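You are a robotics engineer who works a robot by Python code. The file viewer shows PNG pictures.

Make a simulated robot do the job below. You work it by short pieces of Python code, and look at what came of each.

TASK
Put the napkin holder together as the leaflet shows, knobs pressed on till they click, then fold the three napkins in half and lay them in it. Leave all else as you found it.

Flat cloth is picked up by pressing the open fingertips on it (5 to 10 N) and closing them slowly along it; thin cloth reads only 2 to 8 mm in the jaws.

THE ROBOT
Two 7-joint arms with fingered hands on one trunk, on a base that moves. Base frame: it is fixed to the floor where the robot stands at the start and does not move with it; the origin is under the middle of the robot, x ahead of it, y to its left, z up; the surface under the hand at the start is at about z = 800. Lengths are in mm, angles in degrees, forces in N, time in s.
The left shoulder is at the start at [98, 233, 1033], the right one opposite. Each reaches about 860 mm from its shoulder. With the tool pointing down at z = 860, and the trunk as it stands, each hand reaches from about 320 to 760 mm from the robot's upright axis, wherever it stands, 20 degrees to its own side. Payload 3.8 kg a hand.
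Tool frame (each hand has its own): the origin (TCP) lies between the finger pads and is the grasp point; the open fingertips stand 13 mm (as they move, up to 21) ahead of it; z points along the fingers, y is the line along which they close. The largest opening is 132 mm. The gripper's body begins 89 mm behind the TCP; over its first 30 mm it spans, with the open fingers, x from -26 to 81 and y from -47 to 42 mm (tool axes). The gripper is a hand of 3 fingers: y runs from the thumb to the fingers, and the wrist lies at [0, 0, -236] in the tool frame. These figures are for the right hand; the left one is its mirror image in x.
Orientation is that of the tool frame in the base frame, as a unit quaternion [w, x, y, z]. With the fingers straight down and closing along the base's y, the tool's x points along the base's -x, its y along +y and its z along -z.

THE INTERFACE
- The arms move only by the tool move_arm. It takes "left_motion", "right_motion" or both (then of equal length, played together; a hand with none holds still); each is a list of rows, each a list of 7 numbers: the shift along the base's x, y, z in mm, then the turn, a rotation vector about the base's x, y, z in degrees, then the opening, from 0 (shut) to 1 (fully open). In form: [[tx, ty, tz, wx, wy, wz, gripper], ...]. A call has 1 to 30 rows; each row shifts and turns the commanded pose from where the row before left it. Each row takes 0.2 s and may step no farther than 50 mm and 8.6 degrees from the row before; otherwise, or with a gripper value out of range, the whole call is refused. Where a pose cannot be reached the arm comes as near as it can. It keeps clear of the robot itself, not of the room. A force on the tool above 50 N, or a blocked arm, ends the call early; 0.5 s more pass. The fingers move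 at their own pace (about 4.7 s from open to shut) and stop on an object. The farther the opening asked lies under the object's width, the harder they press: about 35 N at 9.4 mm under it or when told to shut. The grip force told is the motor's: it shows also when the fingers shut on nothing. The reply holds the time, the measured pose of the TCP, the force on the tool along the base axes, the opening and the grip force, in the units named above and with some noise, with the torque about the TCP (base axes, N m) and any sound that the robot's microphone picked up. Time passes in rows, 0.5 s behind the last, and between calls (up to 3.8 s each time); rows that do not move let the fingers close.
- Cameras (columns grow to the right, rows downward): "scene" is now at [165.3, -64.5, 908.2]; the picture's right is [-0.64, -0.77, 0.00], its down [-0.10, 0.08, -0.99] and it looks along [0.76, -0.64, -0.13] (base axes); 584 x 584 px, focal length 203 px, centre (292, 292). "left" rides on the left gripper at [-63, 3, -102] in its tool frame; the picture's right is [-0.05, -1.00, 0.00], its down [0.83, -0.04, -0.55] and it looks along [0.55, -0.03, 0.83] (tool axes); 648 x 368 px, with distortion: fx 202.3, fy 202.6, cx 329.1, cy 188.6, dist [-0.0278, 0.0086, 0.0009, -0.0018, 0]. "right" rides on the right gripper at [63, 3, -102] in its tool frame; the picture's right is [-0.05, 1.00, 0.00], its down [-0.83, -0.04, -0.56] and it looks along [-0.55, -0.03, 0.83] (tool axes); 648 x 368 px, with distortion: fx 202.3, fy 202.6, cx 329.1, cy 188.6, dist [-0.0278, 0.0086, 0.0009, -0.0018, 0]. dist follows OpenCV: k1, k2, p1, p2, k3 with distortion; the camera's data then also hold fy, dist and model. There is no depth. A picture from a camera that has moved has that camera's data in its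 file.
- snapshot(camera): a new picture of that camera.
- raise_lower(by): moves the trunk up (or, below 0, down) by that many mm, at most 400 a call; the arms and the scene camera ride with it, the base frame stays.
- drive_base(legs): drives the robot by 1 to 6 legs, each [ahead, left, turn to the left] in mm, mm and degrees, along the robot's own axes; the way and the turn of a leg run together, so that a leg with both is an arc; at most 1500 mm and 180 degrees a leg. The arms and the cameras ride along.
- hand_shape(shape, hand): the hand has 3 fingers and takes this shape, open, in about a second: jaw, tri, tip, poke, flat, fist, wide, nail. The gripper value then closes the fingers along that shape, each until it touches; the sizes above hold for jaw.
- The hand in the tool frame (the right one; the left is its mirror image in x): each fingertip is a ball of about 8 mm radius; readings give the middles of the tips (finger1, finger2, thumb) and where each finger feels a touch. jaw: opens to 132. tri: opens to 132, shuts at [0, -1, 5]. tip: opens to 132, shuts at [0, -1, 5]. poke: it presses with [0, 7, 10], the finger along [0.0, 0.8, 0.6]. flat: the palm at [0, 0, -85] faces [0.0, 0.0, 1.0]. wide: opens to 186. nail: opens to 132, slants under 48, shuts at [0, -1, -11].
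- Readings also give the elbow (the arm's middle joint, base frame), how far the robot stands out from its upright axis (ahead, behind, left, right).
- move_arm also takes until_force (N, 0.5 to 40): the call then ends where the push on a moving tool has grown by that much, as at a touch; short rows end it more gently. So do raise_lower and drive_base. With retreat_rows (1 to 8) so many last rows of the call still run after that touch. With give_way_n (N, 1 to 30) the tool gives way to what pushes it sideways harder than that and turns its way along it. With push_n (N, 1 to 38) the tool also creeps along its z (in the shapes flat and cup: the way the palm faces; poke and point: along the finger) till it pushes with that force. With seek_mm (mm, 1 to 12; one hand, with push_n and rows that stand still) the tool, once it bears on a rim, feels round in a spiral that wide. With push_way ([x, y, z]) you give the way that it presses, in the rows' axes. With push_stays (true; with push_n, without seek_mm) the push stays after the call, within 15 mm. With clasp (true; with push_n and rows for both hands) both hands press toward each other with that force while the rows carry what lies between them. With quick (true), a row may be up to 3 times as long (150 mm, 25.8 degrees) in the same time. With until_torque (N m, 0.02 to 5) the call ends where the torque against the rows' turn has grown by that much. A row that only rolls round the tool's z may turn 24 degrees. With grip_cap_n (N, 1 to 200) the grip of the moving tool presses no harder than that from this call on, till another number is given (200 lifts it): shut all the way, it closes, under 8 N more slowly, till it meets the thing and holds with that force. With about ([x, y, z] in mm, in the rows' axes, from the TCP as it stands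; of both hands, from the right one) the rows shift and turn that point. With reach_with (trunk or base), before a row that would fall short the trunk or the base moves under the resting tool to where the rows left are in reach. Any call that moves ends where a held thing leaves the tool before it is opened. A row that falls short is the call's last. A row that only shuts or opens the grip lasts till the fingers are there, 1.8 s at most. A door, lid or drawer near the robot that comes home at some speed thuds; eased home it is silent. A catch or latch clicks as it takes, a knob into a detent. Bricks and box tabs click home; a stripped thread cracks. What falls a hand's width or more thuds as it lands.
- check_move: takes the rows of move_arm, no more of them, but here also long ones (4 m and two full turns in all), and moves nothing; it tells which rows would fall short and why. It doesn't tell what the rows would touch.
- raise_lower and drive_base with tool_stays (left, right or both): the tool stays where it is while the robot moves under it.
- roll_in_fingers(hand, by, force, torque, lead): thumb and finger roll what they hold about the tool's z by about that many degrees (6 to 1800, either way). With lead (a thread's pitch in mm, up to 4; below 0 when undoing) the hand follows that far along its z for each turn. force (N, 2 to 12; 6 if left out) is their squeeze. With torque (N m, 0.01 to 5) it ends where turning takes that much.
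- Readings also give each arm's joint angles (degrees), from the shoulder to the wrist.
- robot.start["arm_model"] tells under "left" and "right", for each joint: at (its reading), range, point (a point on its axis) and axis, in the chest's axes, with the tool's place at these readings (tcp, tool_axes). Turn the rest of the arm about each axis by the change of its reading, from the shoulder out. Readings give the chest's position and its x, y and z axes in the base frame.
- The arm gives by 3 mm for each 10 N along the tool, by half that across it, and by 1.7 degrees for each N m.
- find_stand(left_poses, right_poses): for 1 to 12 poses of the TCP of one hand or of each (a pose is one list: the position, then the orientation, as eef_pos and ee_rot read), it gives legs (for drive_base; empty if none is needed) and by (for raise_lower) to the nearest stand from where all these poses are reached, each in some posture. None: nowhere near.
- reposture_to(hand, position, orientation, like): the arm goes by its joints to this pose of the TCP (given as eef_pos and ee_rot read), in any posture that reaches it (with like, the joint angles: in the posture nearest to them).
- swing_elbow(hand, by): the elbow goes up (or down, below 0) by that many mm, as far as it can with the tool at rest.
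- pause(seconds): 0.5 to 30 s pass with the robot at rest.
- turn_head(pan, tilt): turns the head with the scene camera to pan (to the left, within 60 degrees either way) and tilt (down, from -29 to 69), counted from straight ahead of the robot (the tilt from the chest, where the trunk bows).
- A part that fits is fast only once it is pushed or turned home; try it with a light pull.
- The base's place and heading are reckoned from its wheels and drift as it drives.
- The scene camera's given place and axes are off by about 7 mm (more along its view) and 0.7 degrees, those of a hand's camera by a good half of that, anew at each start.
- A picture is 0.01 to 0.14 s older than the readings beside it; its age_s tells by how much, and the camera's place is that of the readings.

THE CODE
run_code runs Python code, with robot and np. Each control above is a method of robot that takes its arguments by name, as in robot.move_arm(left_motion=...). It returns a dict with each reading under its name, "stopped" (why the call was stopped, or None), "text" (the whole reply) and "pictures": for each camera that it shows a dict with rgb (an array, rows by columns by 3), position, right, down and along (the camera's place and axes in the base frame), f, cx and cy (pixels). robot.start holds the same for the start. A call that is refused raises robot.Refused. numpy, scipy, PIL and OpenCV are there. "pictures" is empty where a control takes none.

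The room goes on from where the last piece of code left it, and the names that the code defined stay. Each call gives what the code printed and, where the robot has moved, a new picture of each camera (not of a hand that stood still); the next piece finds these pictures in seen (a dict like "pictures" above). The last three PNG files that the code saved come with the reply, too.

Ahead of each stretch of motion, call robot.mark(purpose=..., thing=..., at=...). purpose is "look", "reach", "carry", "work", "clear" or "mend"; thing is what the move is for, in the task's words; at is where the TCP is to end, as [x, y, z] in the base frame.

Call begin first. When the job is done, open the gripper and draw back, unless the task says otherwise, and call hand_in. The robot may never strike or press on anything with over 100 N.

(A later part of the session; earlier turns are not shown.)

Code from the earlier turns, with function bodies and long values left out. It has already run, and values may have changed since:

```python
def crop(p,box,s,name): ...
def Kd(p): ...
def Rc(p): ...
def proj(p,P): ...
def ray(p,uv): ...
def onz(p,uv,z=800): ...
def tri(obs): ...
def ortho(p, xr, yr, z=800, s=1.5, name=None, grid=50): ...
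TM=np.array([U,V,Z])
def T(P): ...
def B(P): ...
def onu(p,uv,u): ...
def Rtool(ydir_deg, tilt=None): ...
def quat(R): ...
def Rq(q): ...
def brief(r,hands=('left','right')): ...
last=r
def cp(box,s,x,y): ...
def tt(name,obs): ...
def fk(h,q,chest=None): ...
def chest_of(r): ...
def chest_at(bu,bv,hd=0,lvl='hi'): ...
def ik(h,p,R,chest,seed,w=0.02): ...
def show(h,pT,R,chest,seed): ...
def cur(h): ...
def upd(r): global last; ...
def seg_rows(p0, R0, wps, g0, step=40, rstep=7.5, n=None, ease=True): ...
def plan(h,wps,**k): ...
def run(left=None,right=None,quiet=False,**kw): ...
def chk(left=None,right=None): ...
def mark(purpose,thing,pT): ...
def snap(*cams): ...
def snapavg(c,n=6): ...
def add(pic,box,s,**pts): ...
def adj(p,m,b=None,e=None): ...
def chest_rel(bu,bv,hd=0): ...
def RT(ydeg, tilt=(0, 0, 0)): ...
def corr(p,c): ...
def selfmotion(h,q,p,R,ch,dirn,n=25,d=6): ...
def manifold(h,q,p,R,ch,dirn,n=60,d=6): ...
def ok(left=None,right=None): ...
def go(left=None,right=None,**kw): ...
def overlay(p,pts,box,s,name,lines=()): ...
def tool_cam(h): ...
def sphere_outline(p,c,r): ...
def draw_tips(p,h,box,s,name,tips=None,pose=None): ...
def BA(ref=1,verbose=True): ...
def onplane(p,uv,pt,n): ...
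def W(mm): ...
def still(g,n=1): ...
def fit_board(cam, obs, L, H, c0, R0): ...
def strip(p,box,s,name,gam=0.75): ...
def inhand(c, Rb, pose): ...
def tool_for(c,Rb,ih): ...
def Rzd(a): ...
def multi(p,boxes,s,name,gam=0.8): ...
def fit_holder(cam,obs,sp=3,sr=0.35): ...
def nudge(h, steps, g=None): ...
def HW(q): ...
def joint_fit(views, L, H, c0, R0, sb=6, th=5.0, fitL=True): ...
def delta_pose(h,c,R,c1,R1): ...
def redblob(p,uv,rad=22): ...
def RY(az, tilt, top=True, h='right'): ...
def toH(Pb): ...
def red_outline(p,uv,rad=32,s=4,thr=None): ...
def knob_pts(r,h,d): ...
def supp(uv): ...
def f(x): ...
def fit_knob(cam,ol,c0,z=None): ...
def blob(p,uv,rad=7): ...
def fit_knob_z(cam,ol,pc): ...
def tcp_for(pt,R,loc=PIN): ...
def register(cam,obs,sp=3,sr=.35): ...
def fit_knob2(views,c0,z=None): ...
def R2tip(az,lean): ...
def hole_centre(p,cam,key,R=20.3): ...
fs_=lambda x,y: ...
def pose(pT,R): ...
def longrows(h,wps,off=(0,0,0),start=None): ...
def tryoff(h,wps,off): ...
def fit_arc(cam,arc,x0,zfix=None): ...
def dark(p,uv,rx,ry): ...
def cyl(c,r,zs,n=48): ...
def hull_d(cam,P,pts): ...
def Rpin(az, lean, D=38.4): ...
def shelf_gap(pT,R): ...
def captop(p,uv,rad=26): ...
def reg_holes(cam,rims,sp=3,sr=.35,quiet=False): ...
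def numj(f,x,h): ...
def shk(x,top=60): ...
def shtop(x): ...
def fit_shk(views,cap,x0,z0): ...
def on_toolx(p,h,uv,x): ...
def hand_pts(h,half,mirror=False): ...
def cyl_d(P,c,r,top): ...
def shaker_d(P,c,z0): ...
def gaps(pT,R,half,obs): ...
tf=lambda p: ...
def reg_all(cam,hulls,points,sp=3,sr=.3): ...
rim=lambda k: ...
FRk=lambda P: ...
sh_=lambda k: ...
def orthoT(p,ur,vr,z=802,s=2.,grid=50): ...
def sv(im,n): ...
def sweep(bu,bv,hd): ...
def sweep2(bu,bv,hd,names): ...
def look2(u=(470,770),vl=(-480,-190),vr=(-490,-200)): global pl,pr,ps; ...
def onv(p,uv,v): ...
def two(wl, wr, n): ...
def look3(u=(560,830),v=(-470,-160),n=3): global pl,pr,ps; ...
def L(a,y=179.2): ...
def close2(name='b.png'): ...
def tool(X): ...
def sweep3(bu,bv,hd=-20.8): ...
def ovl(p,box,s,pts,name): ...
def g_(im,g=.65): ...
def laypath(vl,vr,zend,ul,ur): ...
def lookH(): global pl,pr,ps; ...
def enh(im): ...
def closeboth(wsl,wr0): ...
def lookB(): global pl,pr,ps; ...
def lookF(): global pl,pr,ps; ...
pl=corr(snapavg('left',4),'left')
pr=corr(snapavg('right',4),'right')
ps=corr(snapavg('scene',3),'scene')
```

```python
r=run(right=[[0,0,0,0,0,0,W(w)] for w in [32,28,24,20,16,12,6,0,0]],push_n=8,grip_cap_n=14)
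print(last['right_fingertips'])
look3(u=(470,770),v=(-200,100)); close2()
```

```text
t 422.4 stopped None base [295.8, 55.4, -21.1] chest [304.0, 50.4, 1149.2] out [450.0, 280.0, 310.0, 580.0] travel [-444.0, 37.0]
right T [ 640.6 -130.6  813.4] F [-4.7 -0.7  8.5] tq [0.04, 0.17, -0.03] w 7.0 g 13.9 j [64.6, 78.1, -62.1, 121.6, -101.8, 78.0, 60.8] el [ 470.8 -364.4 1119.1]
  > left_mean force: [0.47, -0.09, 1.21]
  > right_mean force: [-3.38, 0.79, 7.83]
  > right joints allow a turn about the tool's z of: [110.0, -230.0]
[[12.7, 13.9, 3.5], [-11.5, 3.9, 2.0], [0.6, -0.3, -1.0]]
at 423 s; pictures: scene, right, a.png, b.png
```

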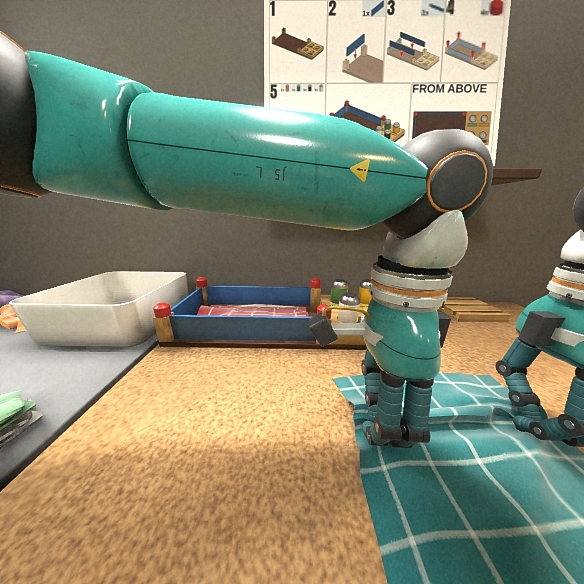

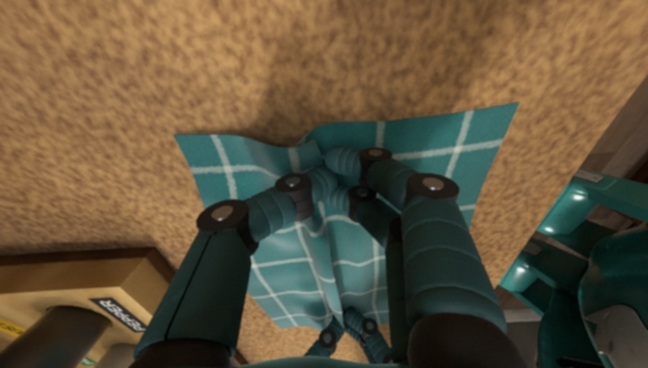

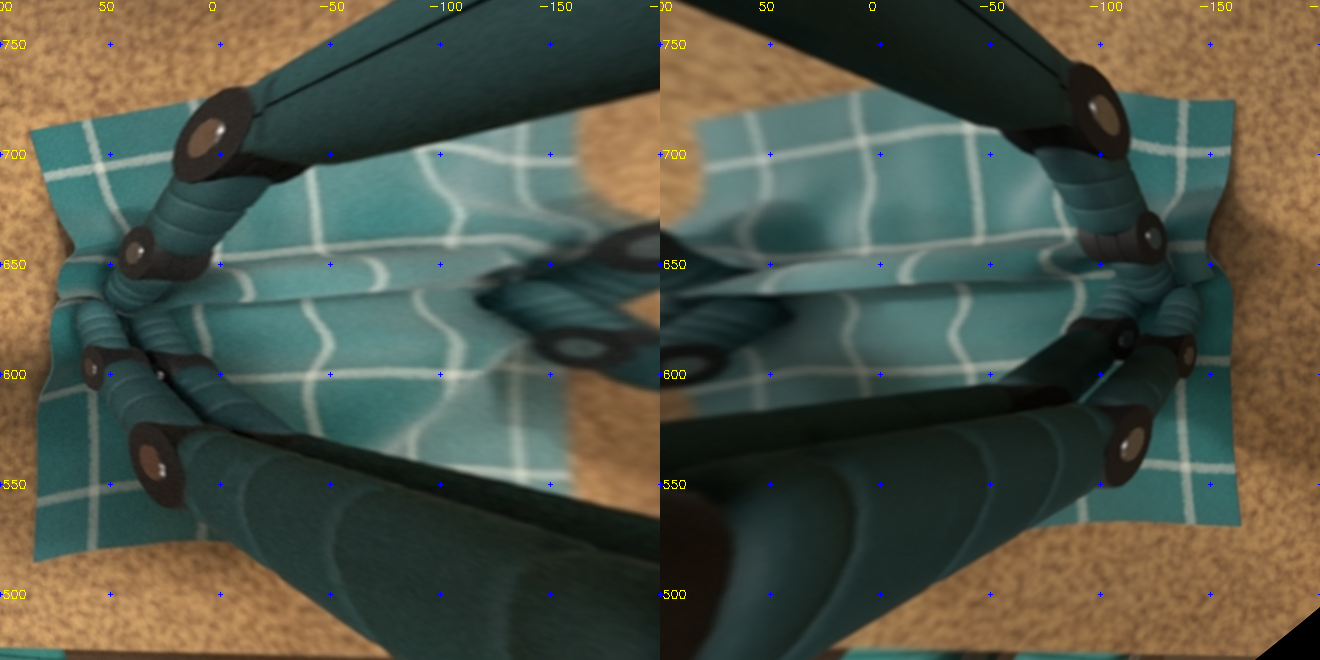

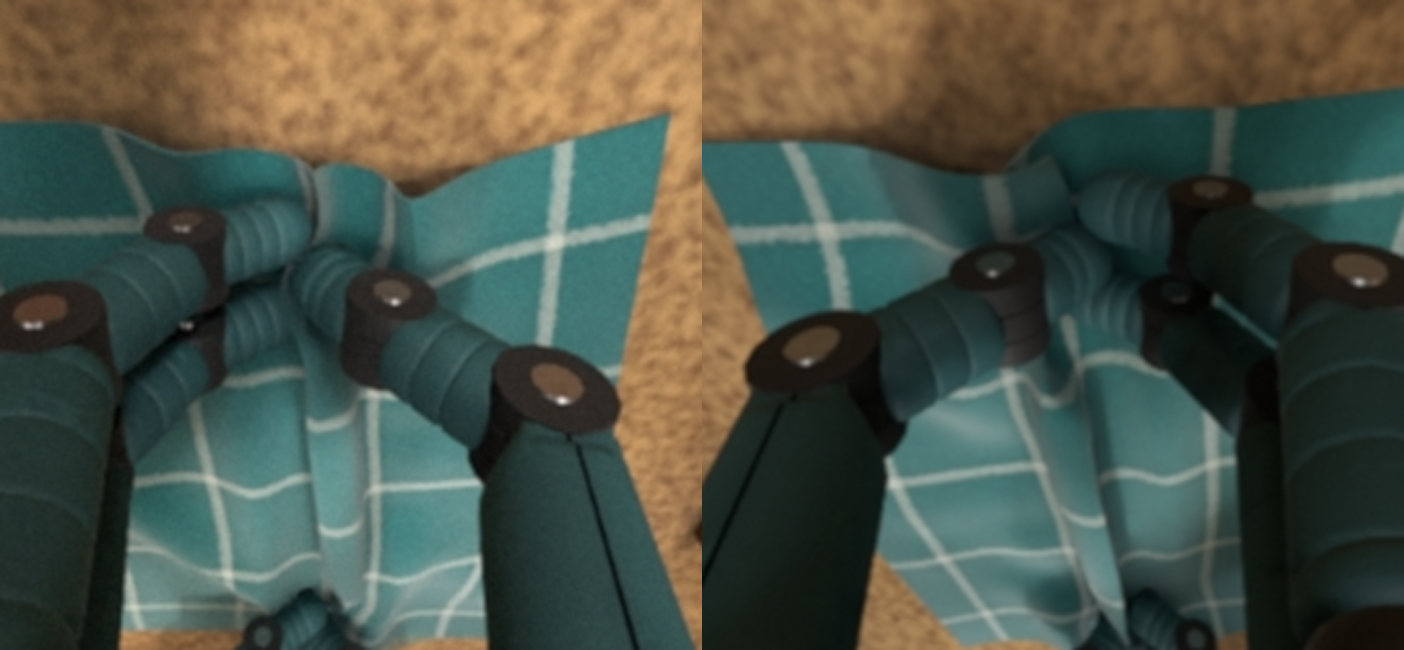

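```python
wl=[([635,51,830],None,0),([637,52,850],None,0)]; wr=[([639.5,-131,830],None,0),([638,-133,850],None,0)]
mark('work','teal napkin',wl[-1][0])
r=go(**two(wl,wr,(2,2)))
print(last['left_fingertips'],last['right_fingertips'])
look3(u=(470,770),v=(-200,100)); close2()
strip(ps,(320,320,584,500),5,'c.png',gam=.9)
```

```text
t 423.8 stopped stopped in row 3 (right hand): the held thing left the tool; the commanded pose is now the measured one base [295.8, 55.4, -21.1] chest [304.7, 49.8, 1149.1] out [450.0, 280.0, 300.0, 590.0] travel [-444.0, 37.0]
left T [636.7  51.3 837.4] F [ 0.2 -0.  -0.2] tq [0.03, 0.06, 0.0] w 2.9 g 13.5 j [97.3, 17.9, -78.6, 91.3, -98.5, 84.8, 91.8] el [ 632.1  348.6 1104.9]
right T [ 640.5 -132.4  835.6] F [-0.2 -0.2 -0.1] tq [0.02, -0.02, 0.0] w 0.0 g 11.5 j [65.9, 80.2, -60.3, 123.4, -99.2, 79.4, 60.7] el [ 465.6 -367.4 1130.9]
  > left joints allow a turn about the tool's z of: [260.0, -80.0]
  > right joints allow a turn about the tool's z of: [110.0, -230.0]
  > stopped in row 3 (right hand): the held thing left the tool; the commanded pose is now the measured one
[[-12.1, 7.7, 4.3], [12.1, 8.2, 3.6], [0.0, -5.0, 1.6]] [[12.0, 7.1, 3.4], [-11.7, 3.4, 2.7], [0.3, 0.6, 0.0]]
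at 424 s; pictures: scene, right, left, a.png, b.png, c.png
```

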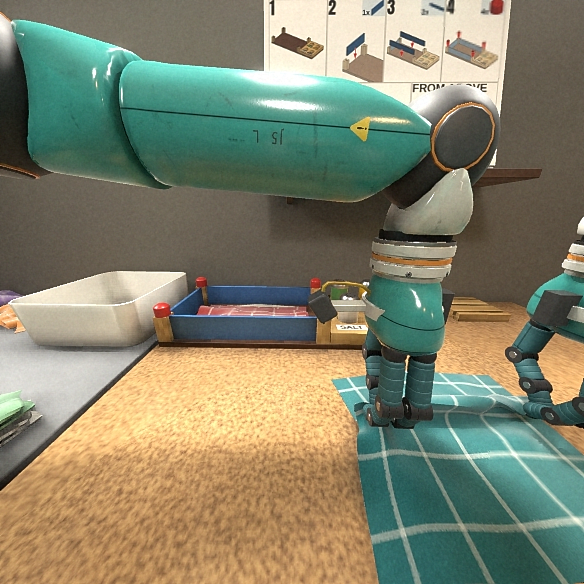

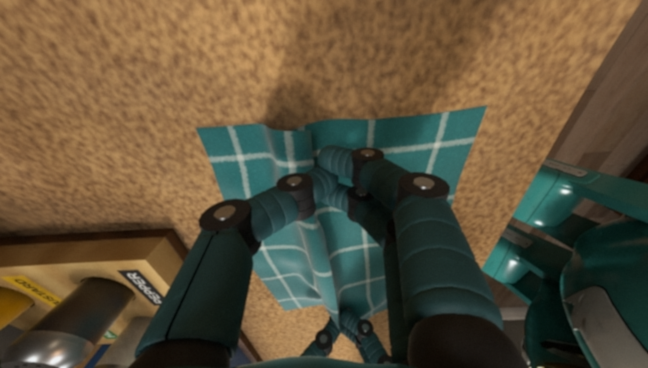

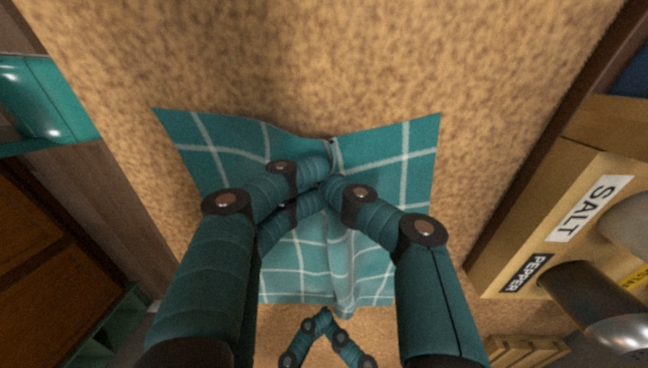

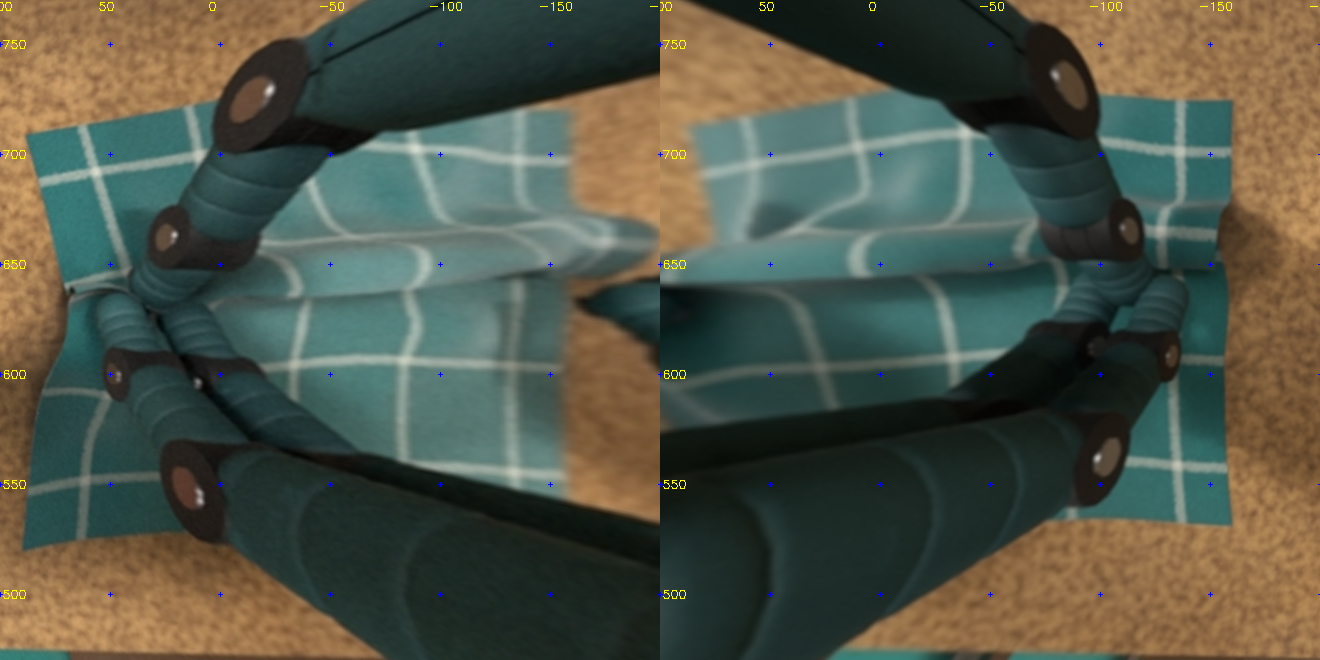

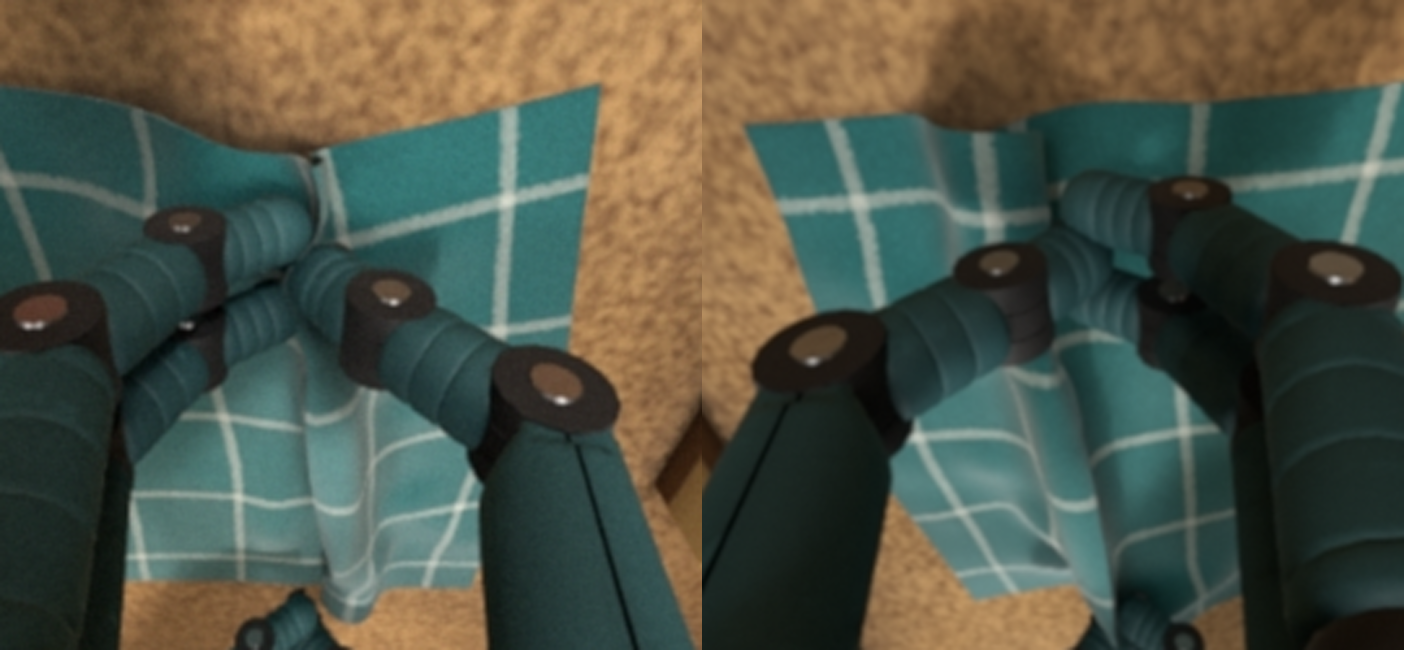

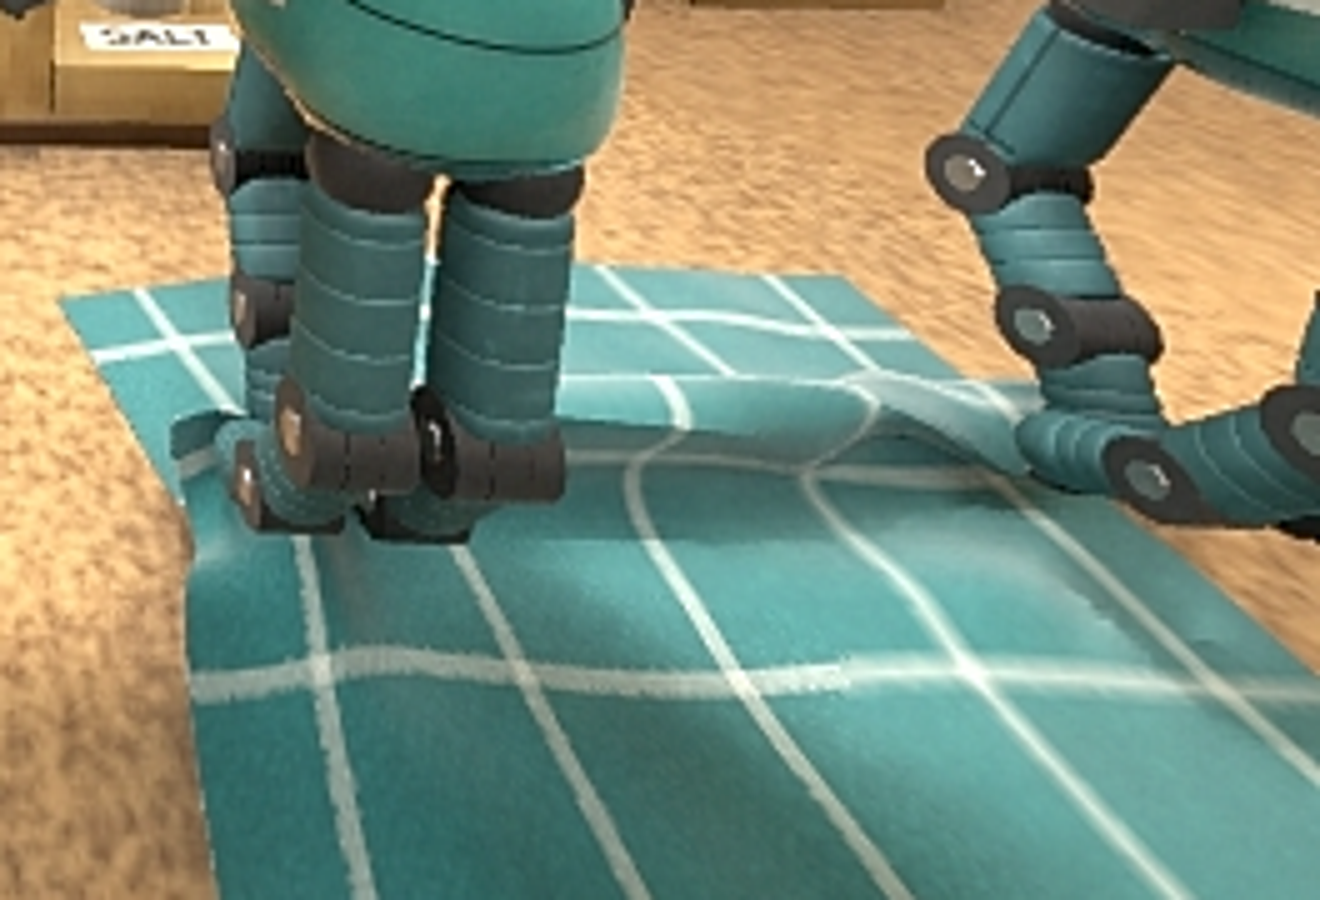

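```python
mark('mend','teal napkin',[570,-137,815])
Rt2=RT(178.7,[0,2,0])
r=go(right=plan('right',[([616,-133,828],None,W(22))],n=2)+nudge('right',[(-2,0,-9)],W(22)),quiet=True)
r=run(right=nudge('right',[(0,0,0)]*2+[(-7.5,-.8,0)]*6,W(22)),push_n=7,grip_cap_n=14)
print(last['right_fingertips'])
look3(u=(460,760),v=(-200,100)); close2()
```

```text
t 426.9 stopped None base [295.8, 55.4, -21.1] chest [305.0, 50.1, 1149.1] out [450.0, 280.0, 300.0, 610.0] travel [-444.0, 37.0]
right T [ 571.  -136.4  814.6] F [3.5 1.6 5.6] tq [0.01, -0.07, 0.05] w 16.9 g 1.6 j [57.8, 86.6, -61.1, 136.3, -106.4, 74.1, 67.9] el [ 429.  -386.6 1139. ]
  > right_touch: [-, -, [2.4, -18.9, 14.4]]
  > right joints allow a turn about the tool's z of: [100.0, -240.0]
[[11.1, 11.9, 4.3], [-11.5, 14.0, 5.1], [0.4, -18.0, 4.7]]
at 427 s; pictures: scene, right, a.png, b.png
```

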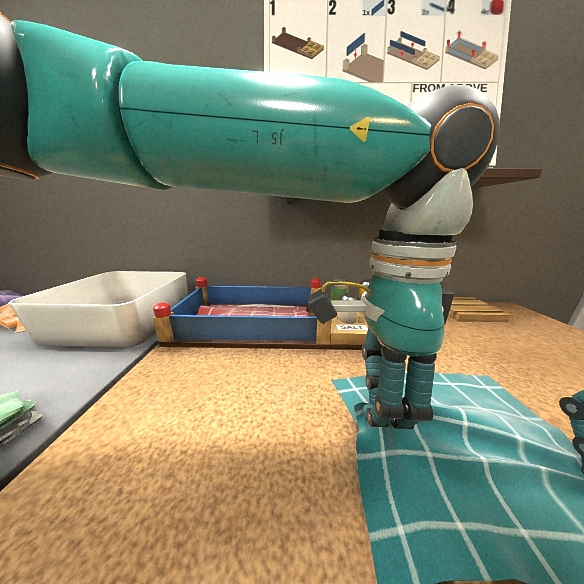

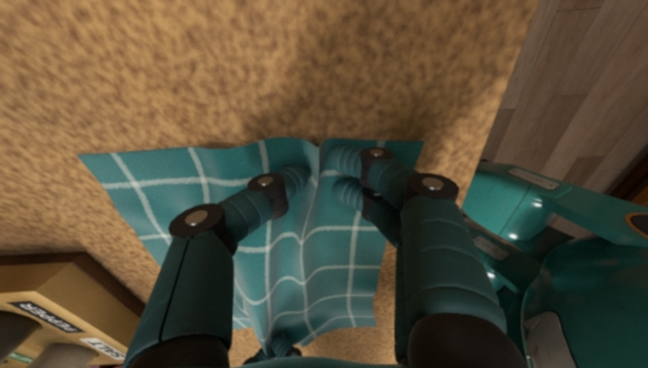

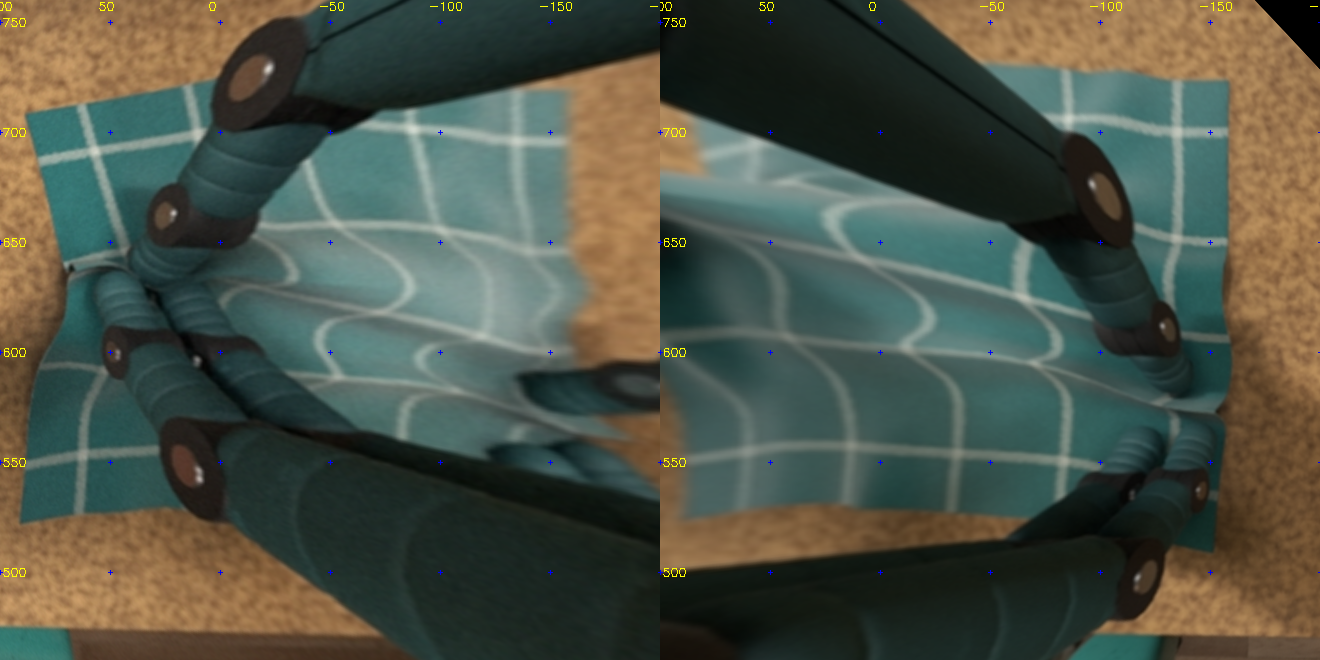

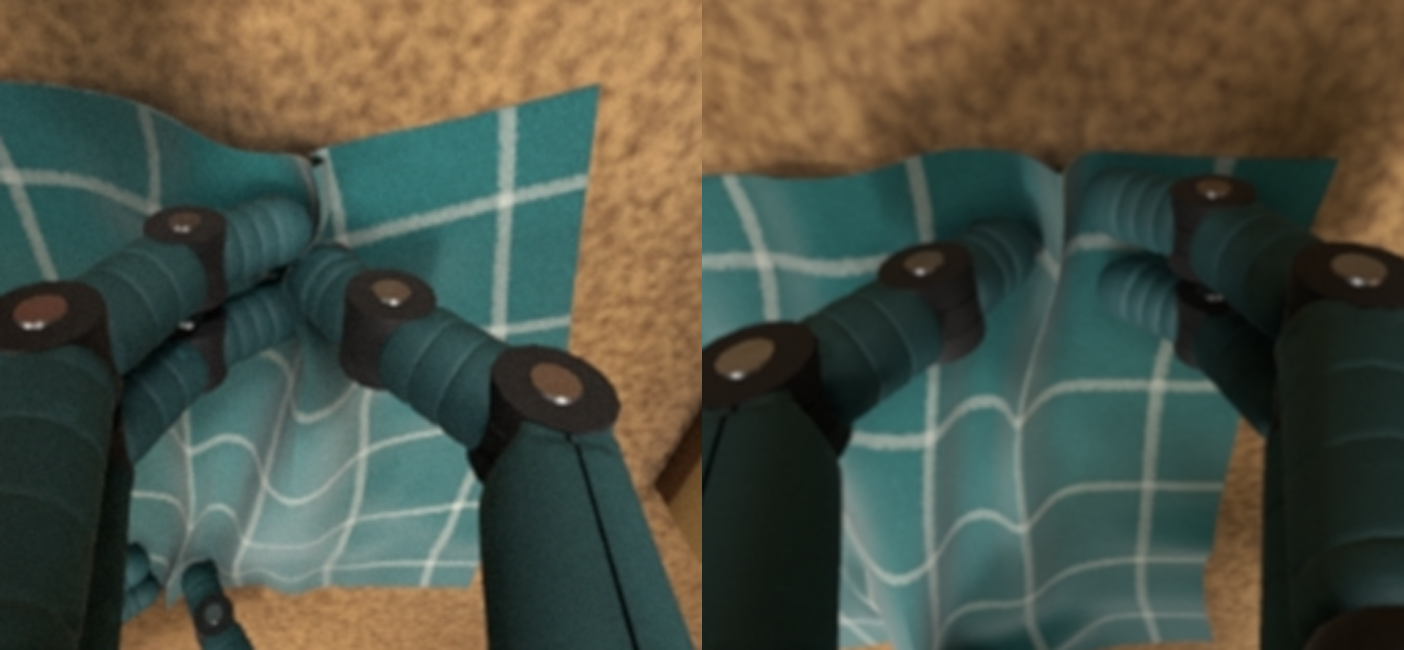

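```python
mark('reach','teal napkin',[616,-129,815])
Rt2=RT(178.7,[0,1.5,0])
r=go(right=plan('right',[([572,-136,833],None,W(26))],n=2)+nudge('right',[(22,3,2)],W(32))+nudge('right',[(22,3,-2,0,1.5,0)],W(37))+nudge('right',[(0,0,-7),(0,0,-7)],W(37)),quiet=True)
print(T(cur('right')[0]), TM@cur('right')[1][:,2])
look3(u=(520,720),v=(-190,-40),n=3)
sv(np.hstack([orthoT(pl,(520,720),(-190,-40),s=4,grid=20),orthoT(pr,(520,720),(-190,-40),s=4,grid=20)]),'a.png')
```

```text
[ 613.7 -130.9  816.9] [-0.03091601  0.00489822 -0.99950998]
at 429 s; pictures: scene, right, a.png
```

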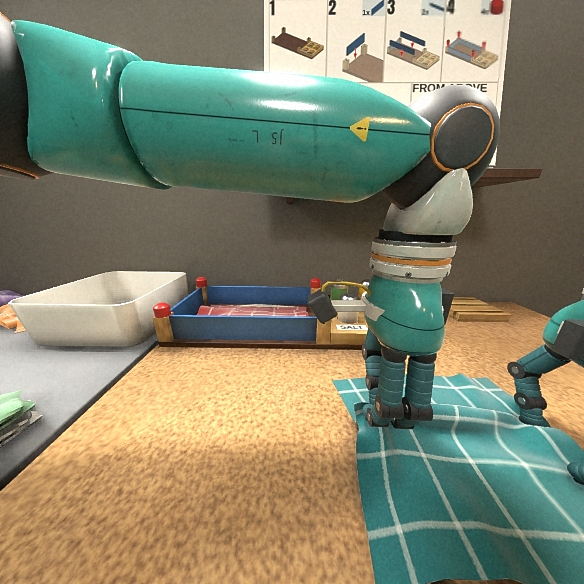

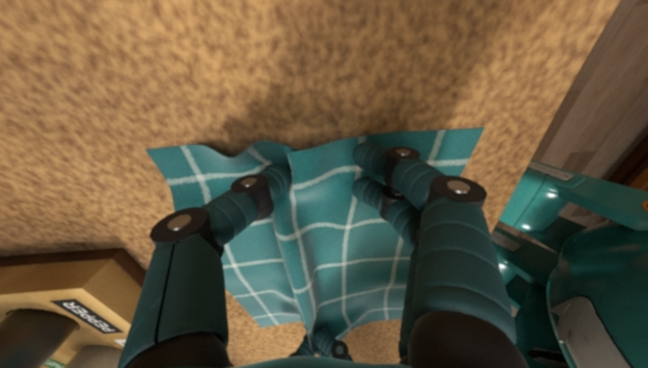

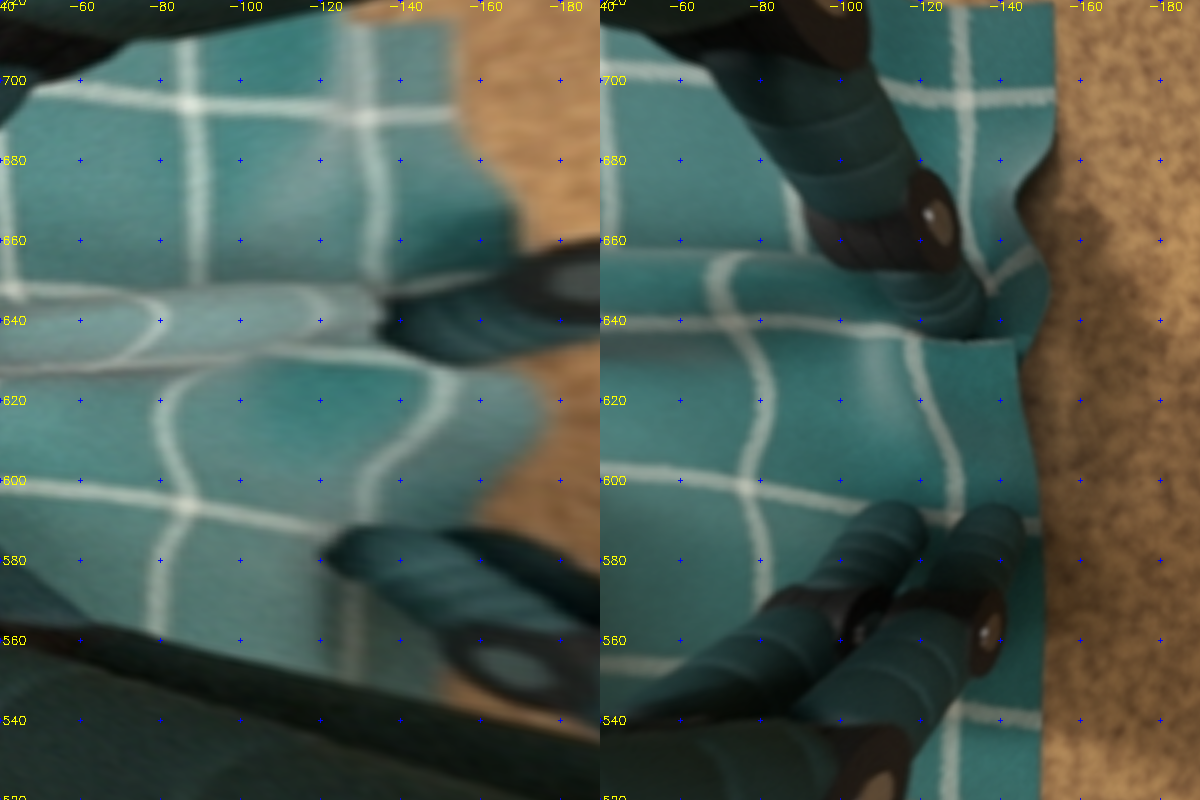

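```python
mark('work','teal napkin',[615,-129,813])
r=go(right=nudge('right',[(4,1.5,2)],W(29))+nudge('right',[(5,1,0)],W(20)),quiet=True)
rows=nudge('right',[(0,0,0)]*3,W(20))
for w in (16,12,7,0): rows+=nudge('right',[(-2.5,0,0)],W(w))
rows+=still(0,2)
r=run(right=rows,push_n=7,grip_cap_n=14)
print(last['right_fingertips'])
look3(u=(520,720),v=(-190,-40),n=3); close2()
sv(np.hstack([orthoT(pl,(490,740),(-190,-40),s=4,grid=20),orthoT(pr,(490,740),(-190,-40),s=4,grid=20)]),'a.png')
```

```text
t 431.9 stopped None base [295.8, 55.4, -21.1] chest [304.9, 50.1, 1149.1] out [450.0, 280.0, 300.0, 590.0] travel [-444.0, 37.0]
right T [ 614.4 -128.3  812.8] F [ 3.  -0.6  8.4] tq [0.02, 0.0, 0.01] w 9.7 g 14.0 j [61.3, 79.8, -60.1, 126.4, -102.4, 78.4, 63.1] el [ 458.5 -371.2 1118. ]
  > left_mean force: [-0.24, 0.04, -0.4]
  > right_mean force: [2.89, -1.67, 7.59]
  > right joints allow a turn about the tool's z of: [110.0, -230.0]
[[11.8, 7.0, 2.6], [-12.0, 6.6, 3.0], [-0.3, -8.4, 0.8]]
at 432 s; pictures: scene, right, b.png, a.png
```

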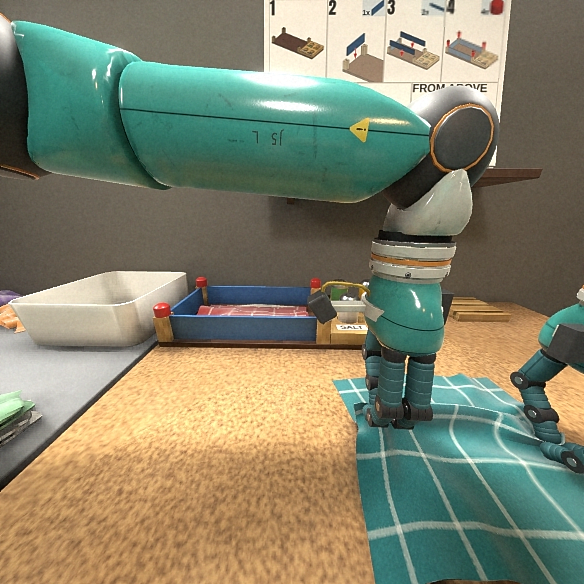

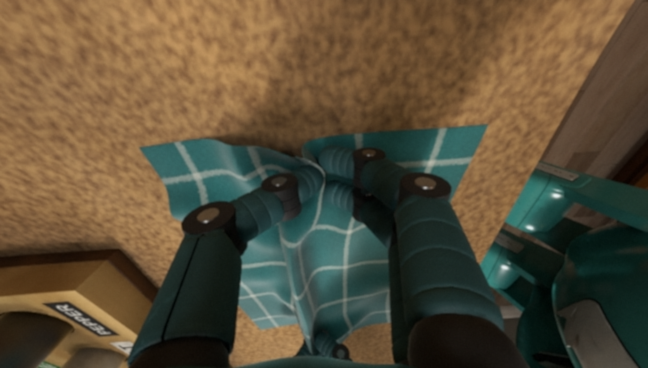

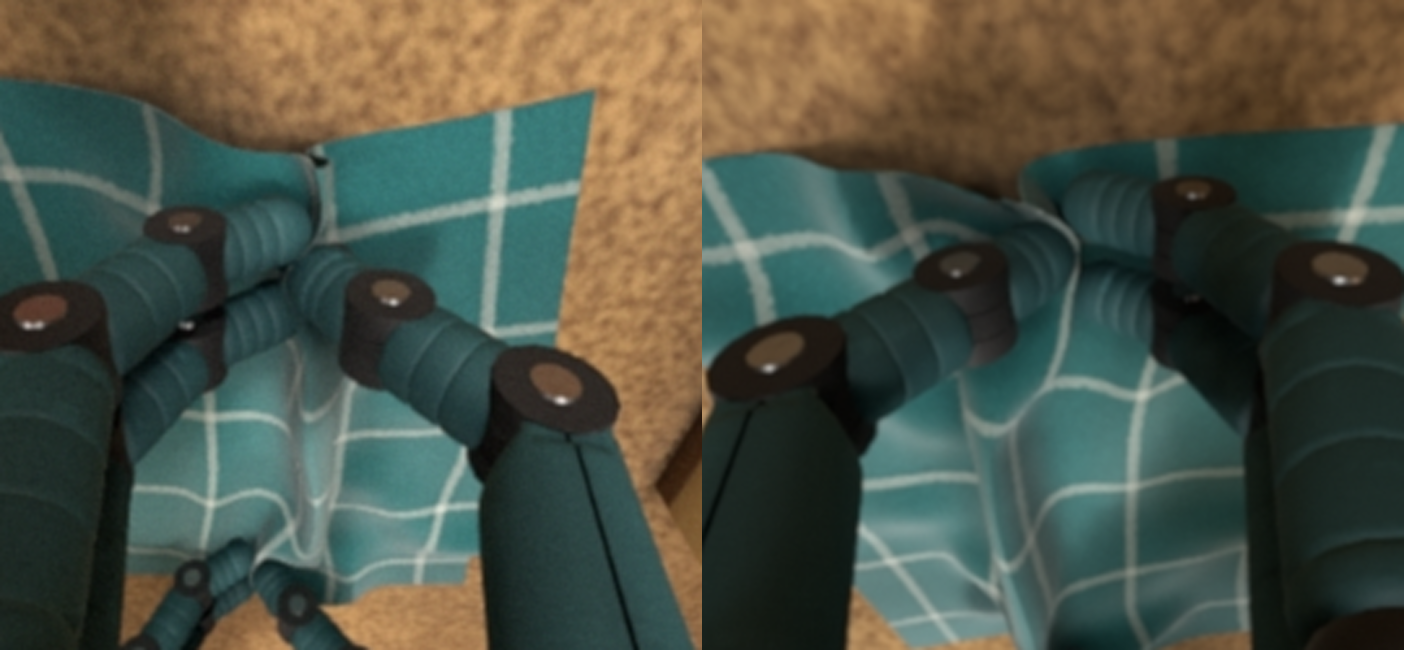

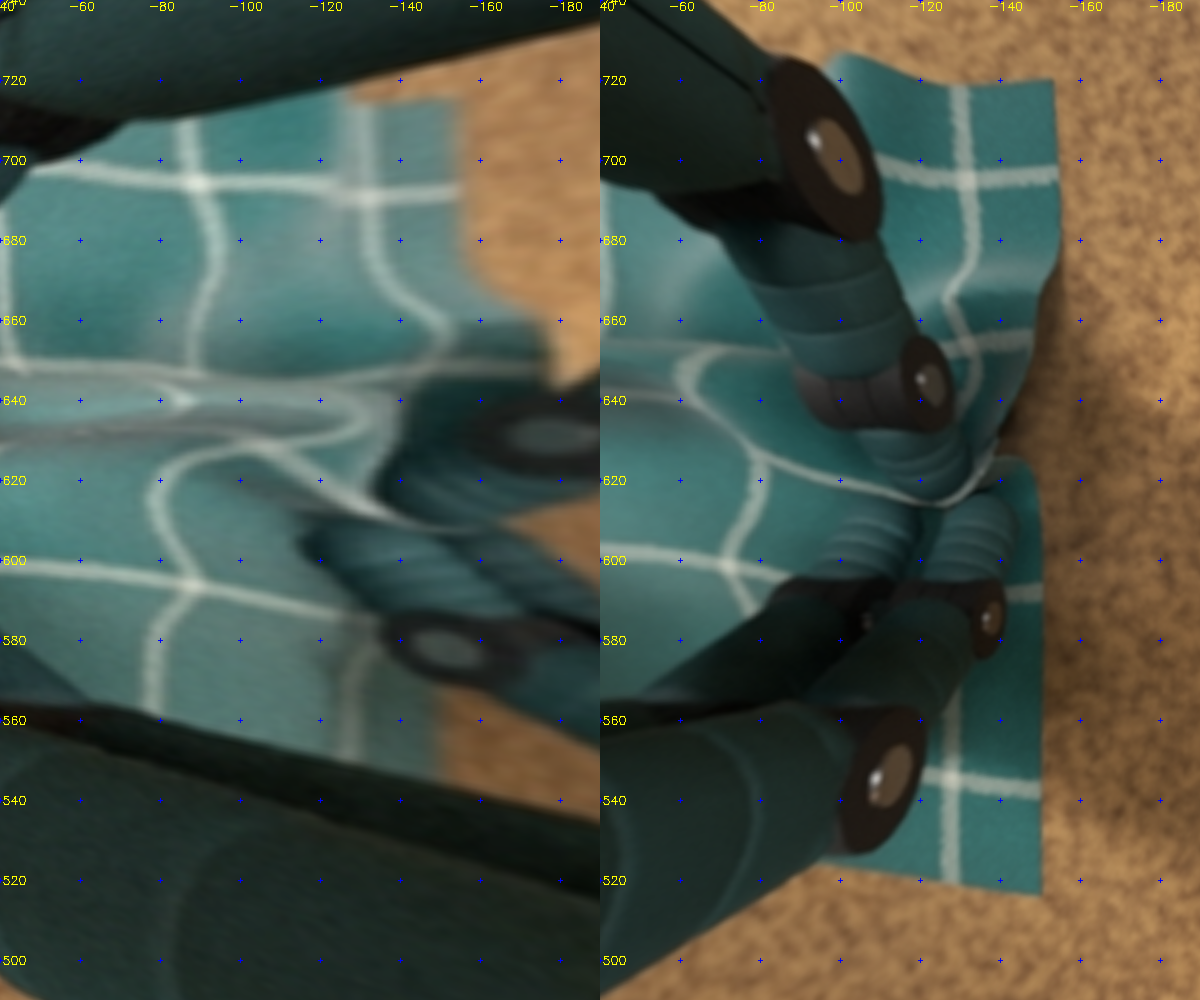

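```python
wl=[([636,52,842],None,0),([634,55,880],RT(179.5),0),([640,62,950],L(0,180),0)]
wr=[([617,-129,835],None,0),([628,-133,880],RT(179.5),0),([638,-131,950],L(0,180),0)]
mark('work','teal napkin',wl[-1][0])
r=go(**two(wl,wr,(2,2,3)))
for i in range(4): robot.snapshot(camera='scene')
pl=corr(snapavg('left',2),'left'); pr=corr(snapavg('right',2),'right'); ps=corr(snapavg('scene',2),'scene')
close2(); strip(ps,(330,260,584,450),5.5,'c.png',gam=.9)
```

```text
t 434.0 stopped None base [295.8, 55.4, -21.1] chest [304.9, 49.9, 1149.0] out [450.0, 280.0, 300.0, 590.0] travel [-444.0, 37.0]
left T [639.2  62.2 950.3] F [-0.1 -0.6 -0.1] tq [0.01, 0.01, 0.01] w 2.7 g 14.1 j [106.3, 22.9, -70.1, 95.5, -88.8, 93.6, 94.4] el [ 637.6  359.4 1168.8]
right T [ 635.7 -131.   947.1] F [0.1 0.3 0.1] tq [0.05, 0.01, 0.0] w 3.4 g 13.6 j [74.2, 85.3, -49.8, 126.2, -84.0, 91.3, 59.8] el [ 460.4 -370.3 1175.9]
  > left joints allow a turn about the tool's z of: [260.0, -80.0]
  > right joints allow a turn about the tool's z of: [110.0, -230.0]
at 435 s; pictures: scene, right, left, b.png, c.png
```

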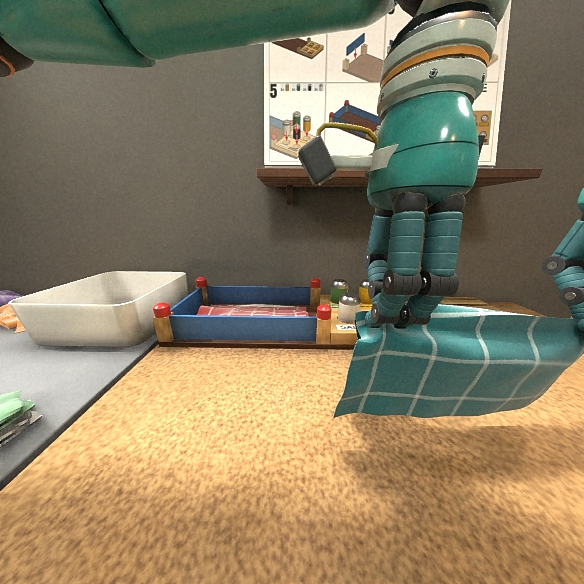

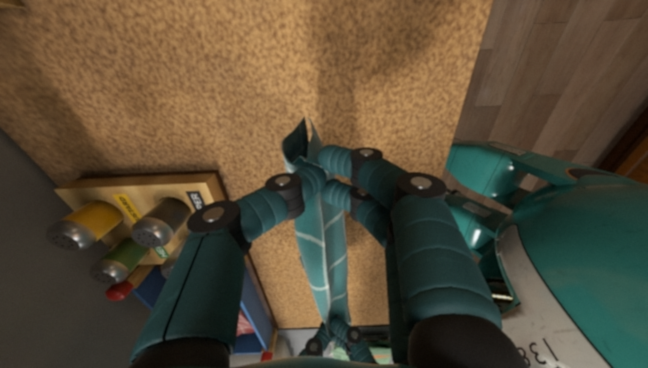

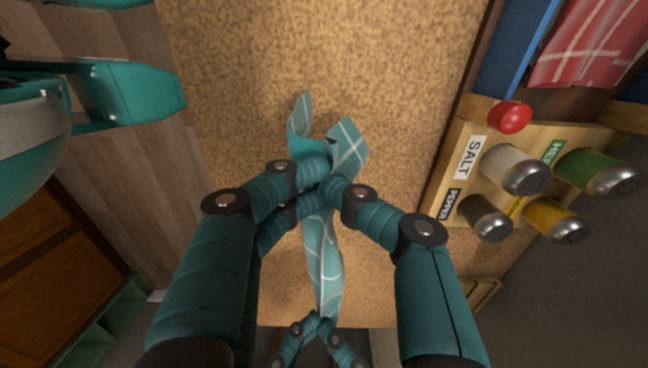

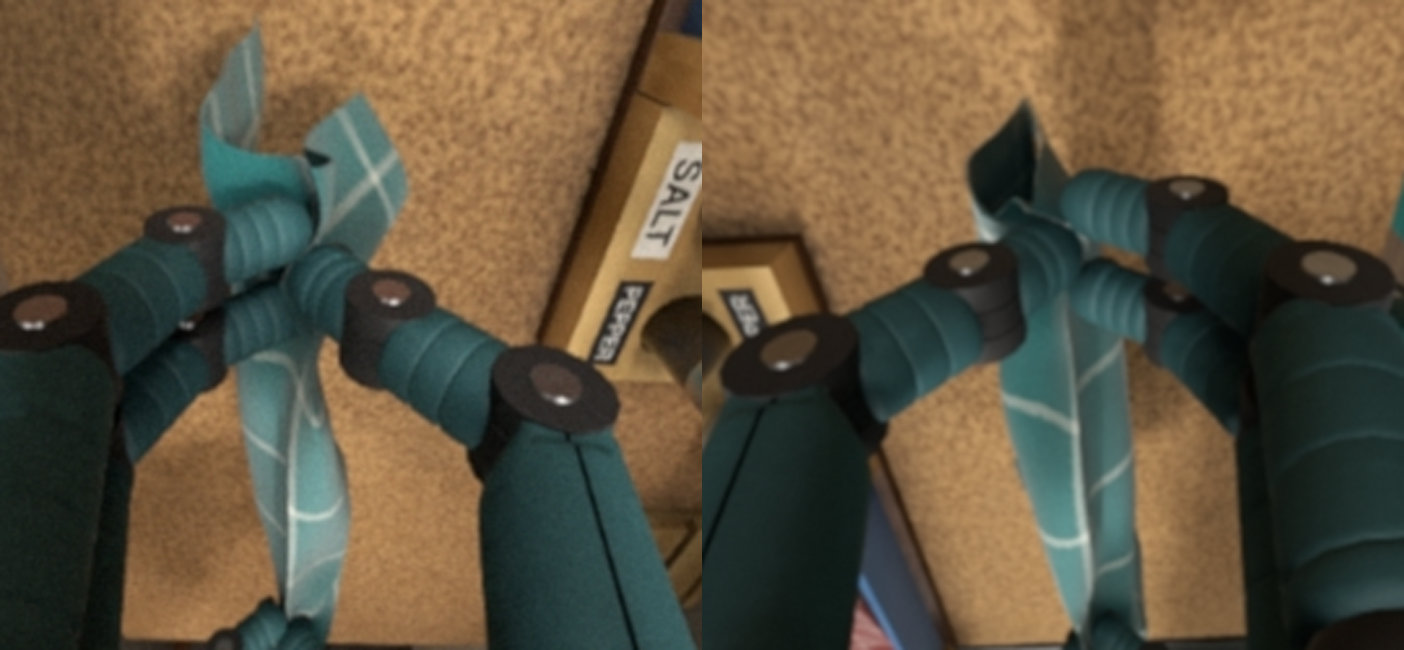

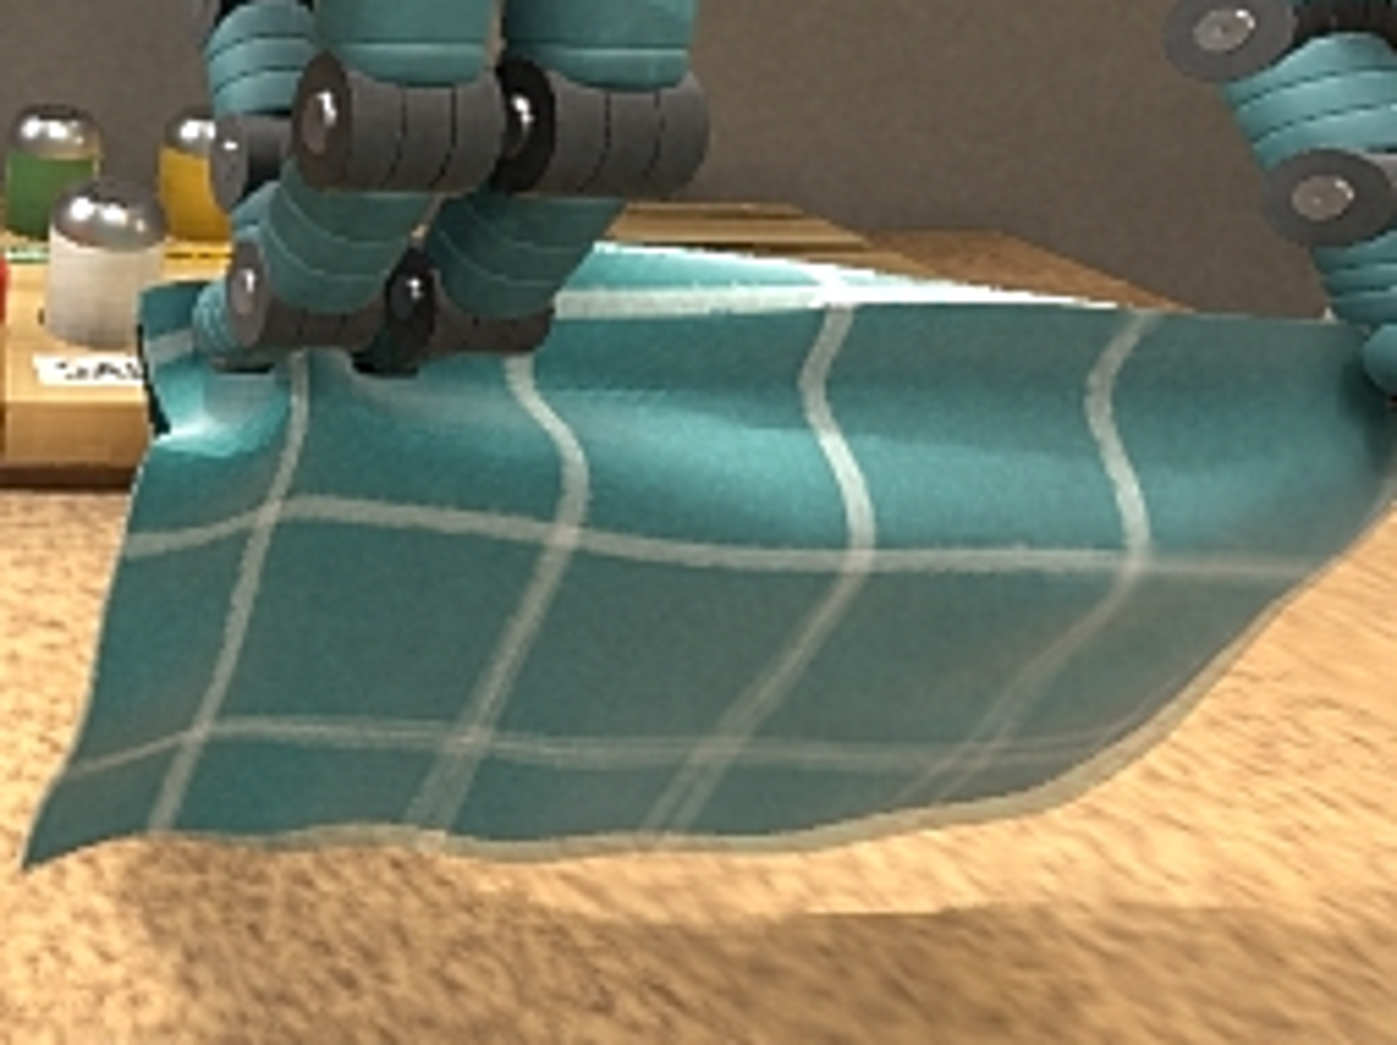

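```python
X=tt('Lnear',[(ps,(334,417.8)),(pl,(309.2,88.5))])
for nm,p,px in [('Lfar',pl,(348.5,115.4)),('R',pr,(180+(1026-702)/2.6,80+98/2.6))]:
    print(nm,[T(onz(p,px,z)).round(0).tolist() for z in (825,835,845,860)])
print(T(cur('left')[0]),T(cur('right')[0]))
```

```text
Lnear [619.7 103.6 835.3] [[1.5, 0.0], [0.2, -1.8]]
Lfar [[661.0, 75.0, 825.0], [660.0, 78.0, 835.0], [659.0, 80.0, 845.0], [657.0, 84.0, 860.0]]
R [[656.0, -138.0, 825.0], [655.0, -141.0, 835.0], [654.0, -143.0, 845.0], [652.0, -146.0, 860.0]]
[639.2  62.2 950.3] [ 635.7 -131.   947.1]
at 435 s; pictures: none, as the robot has not moved
```

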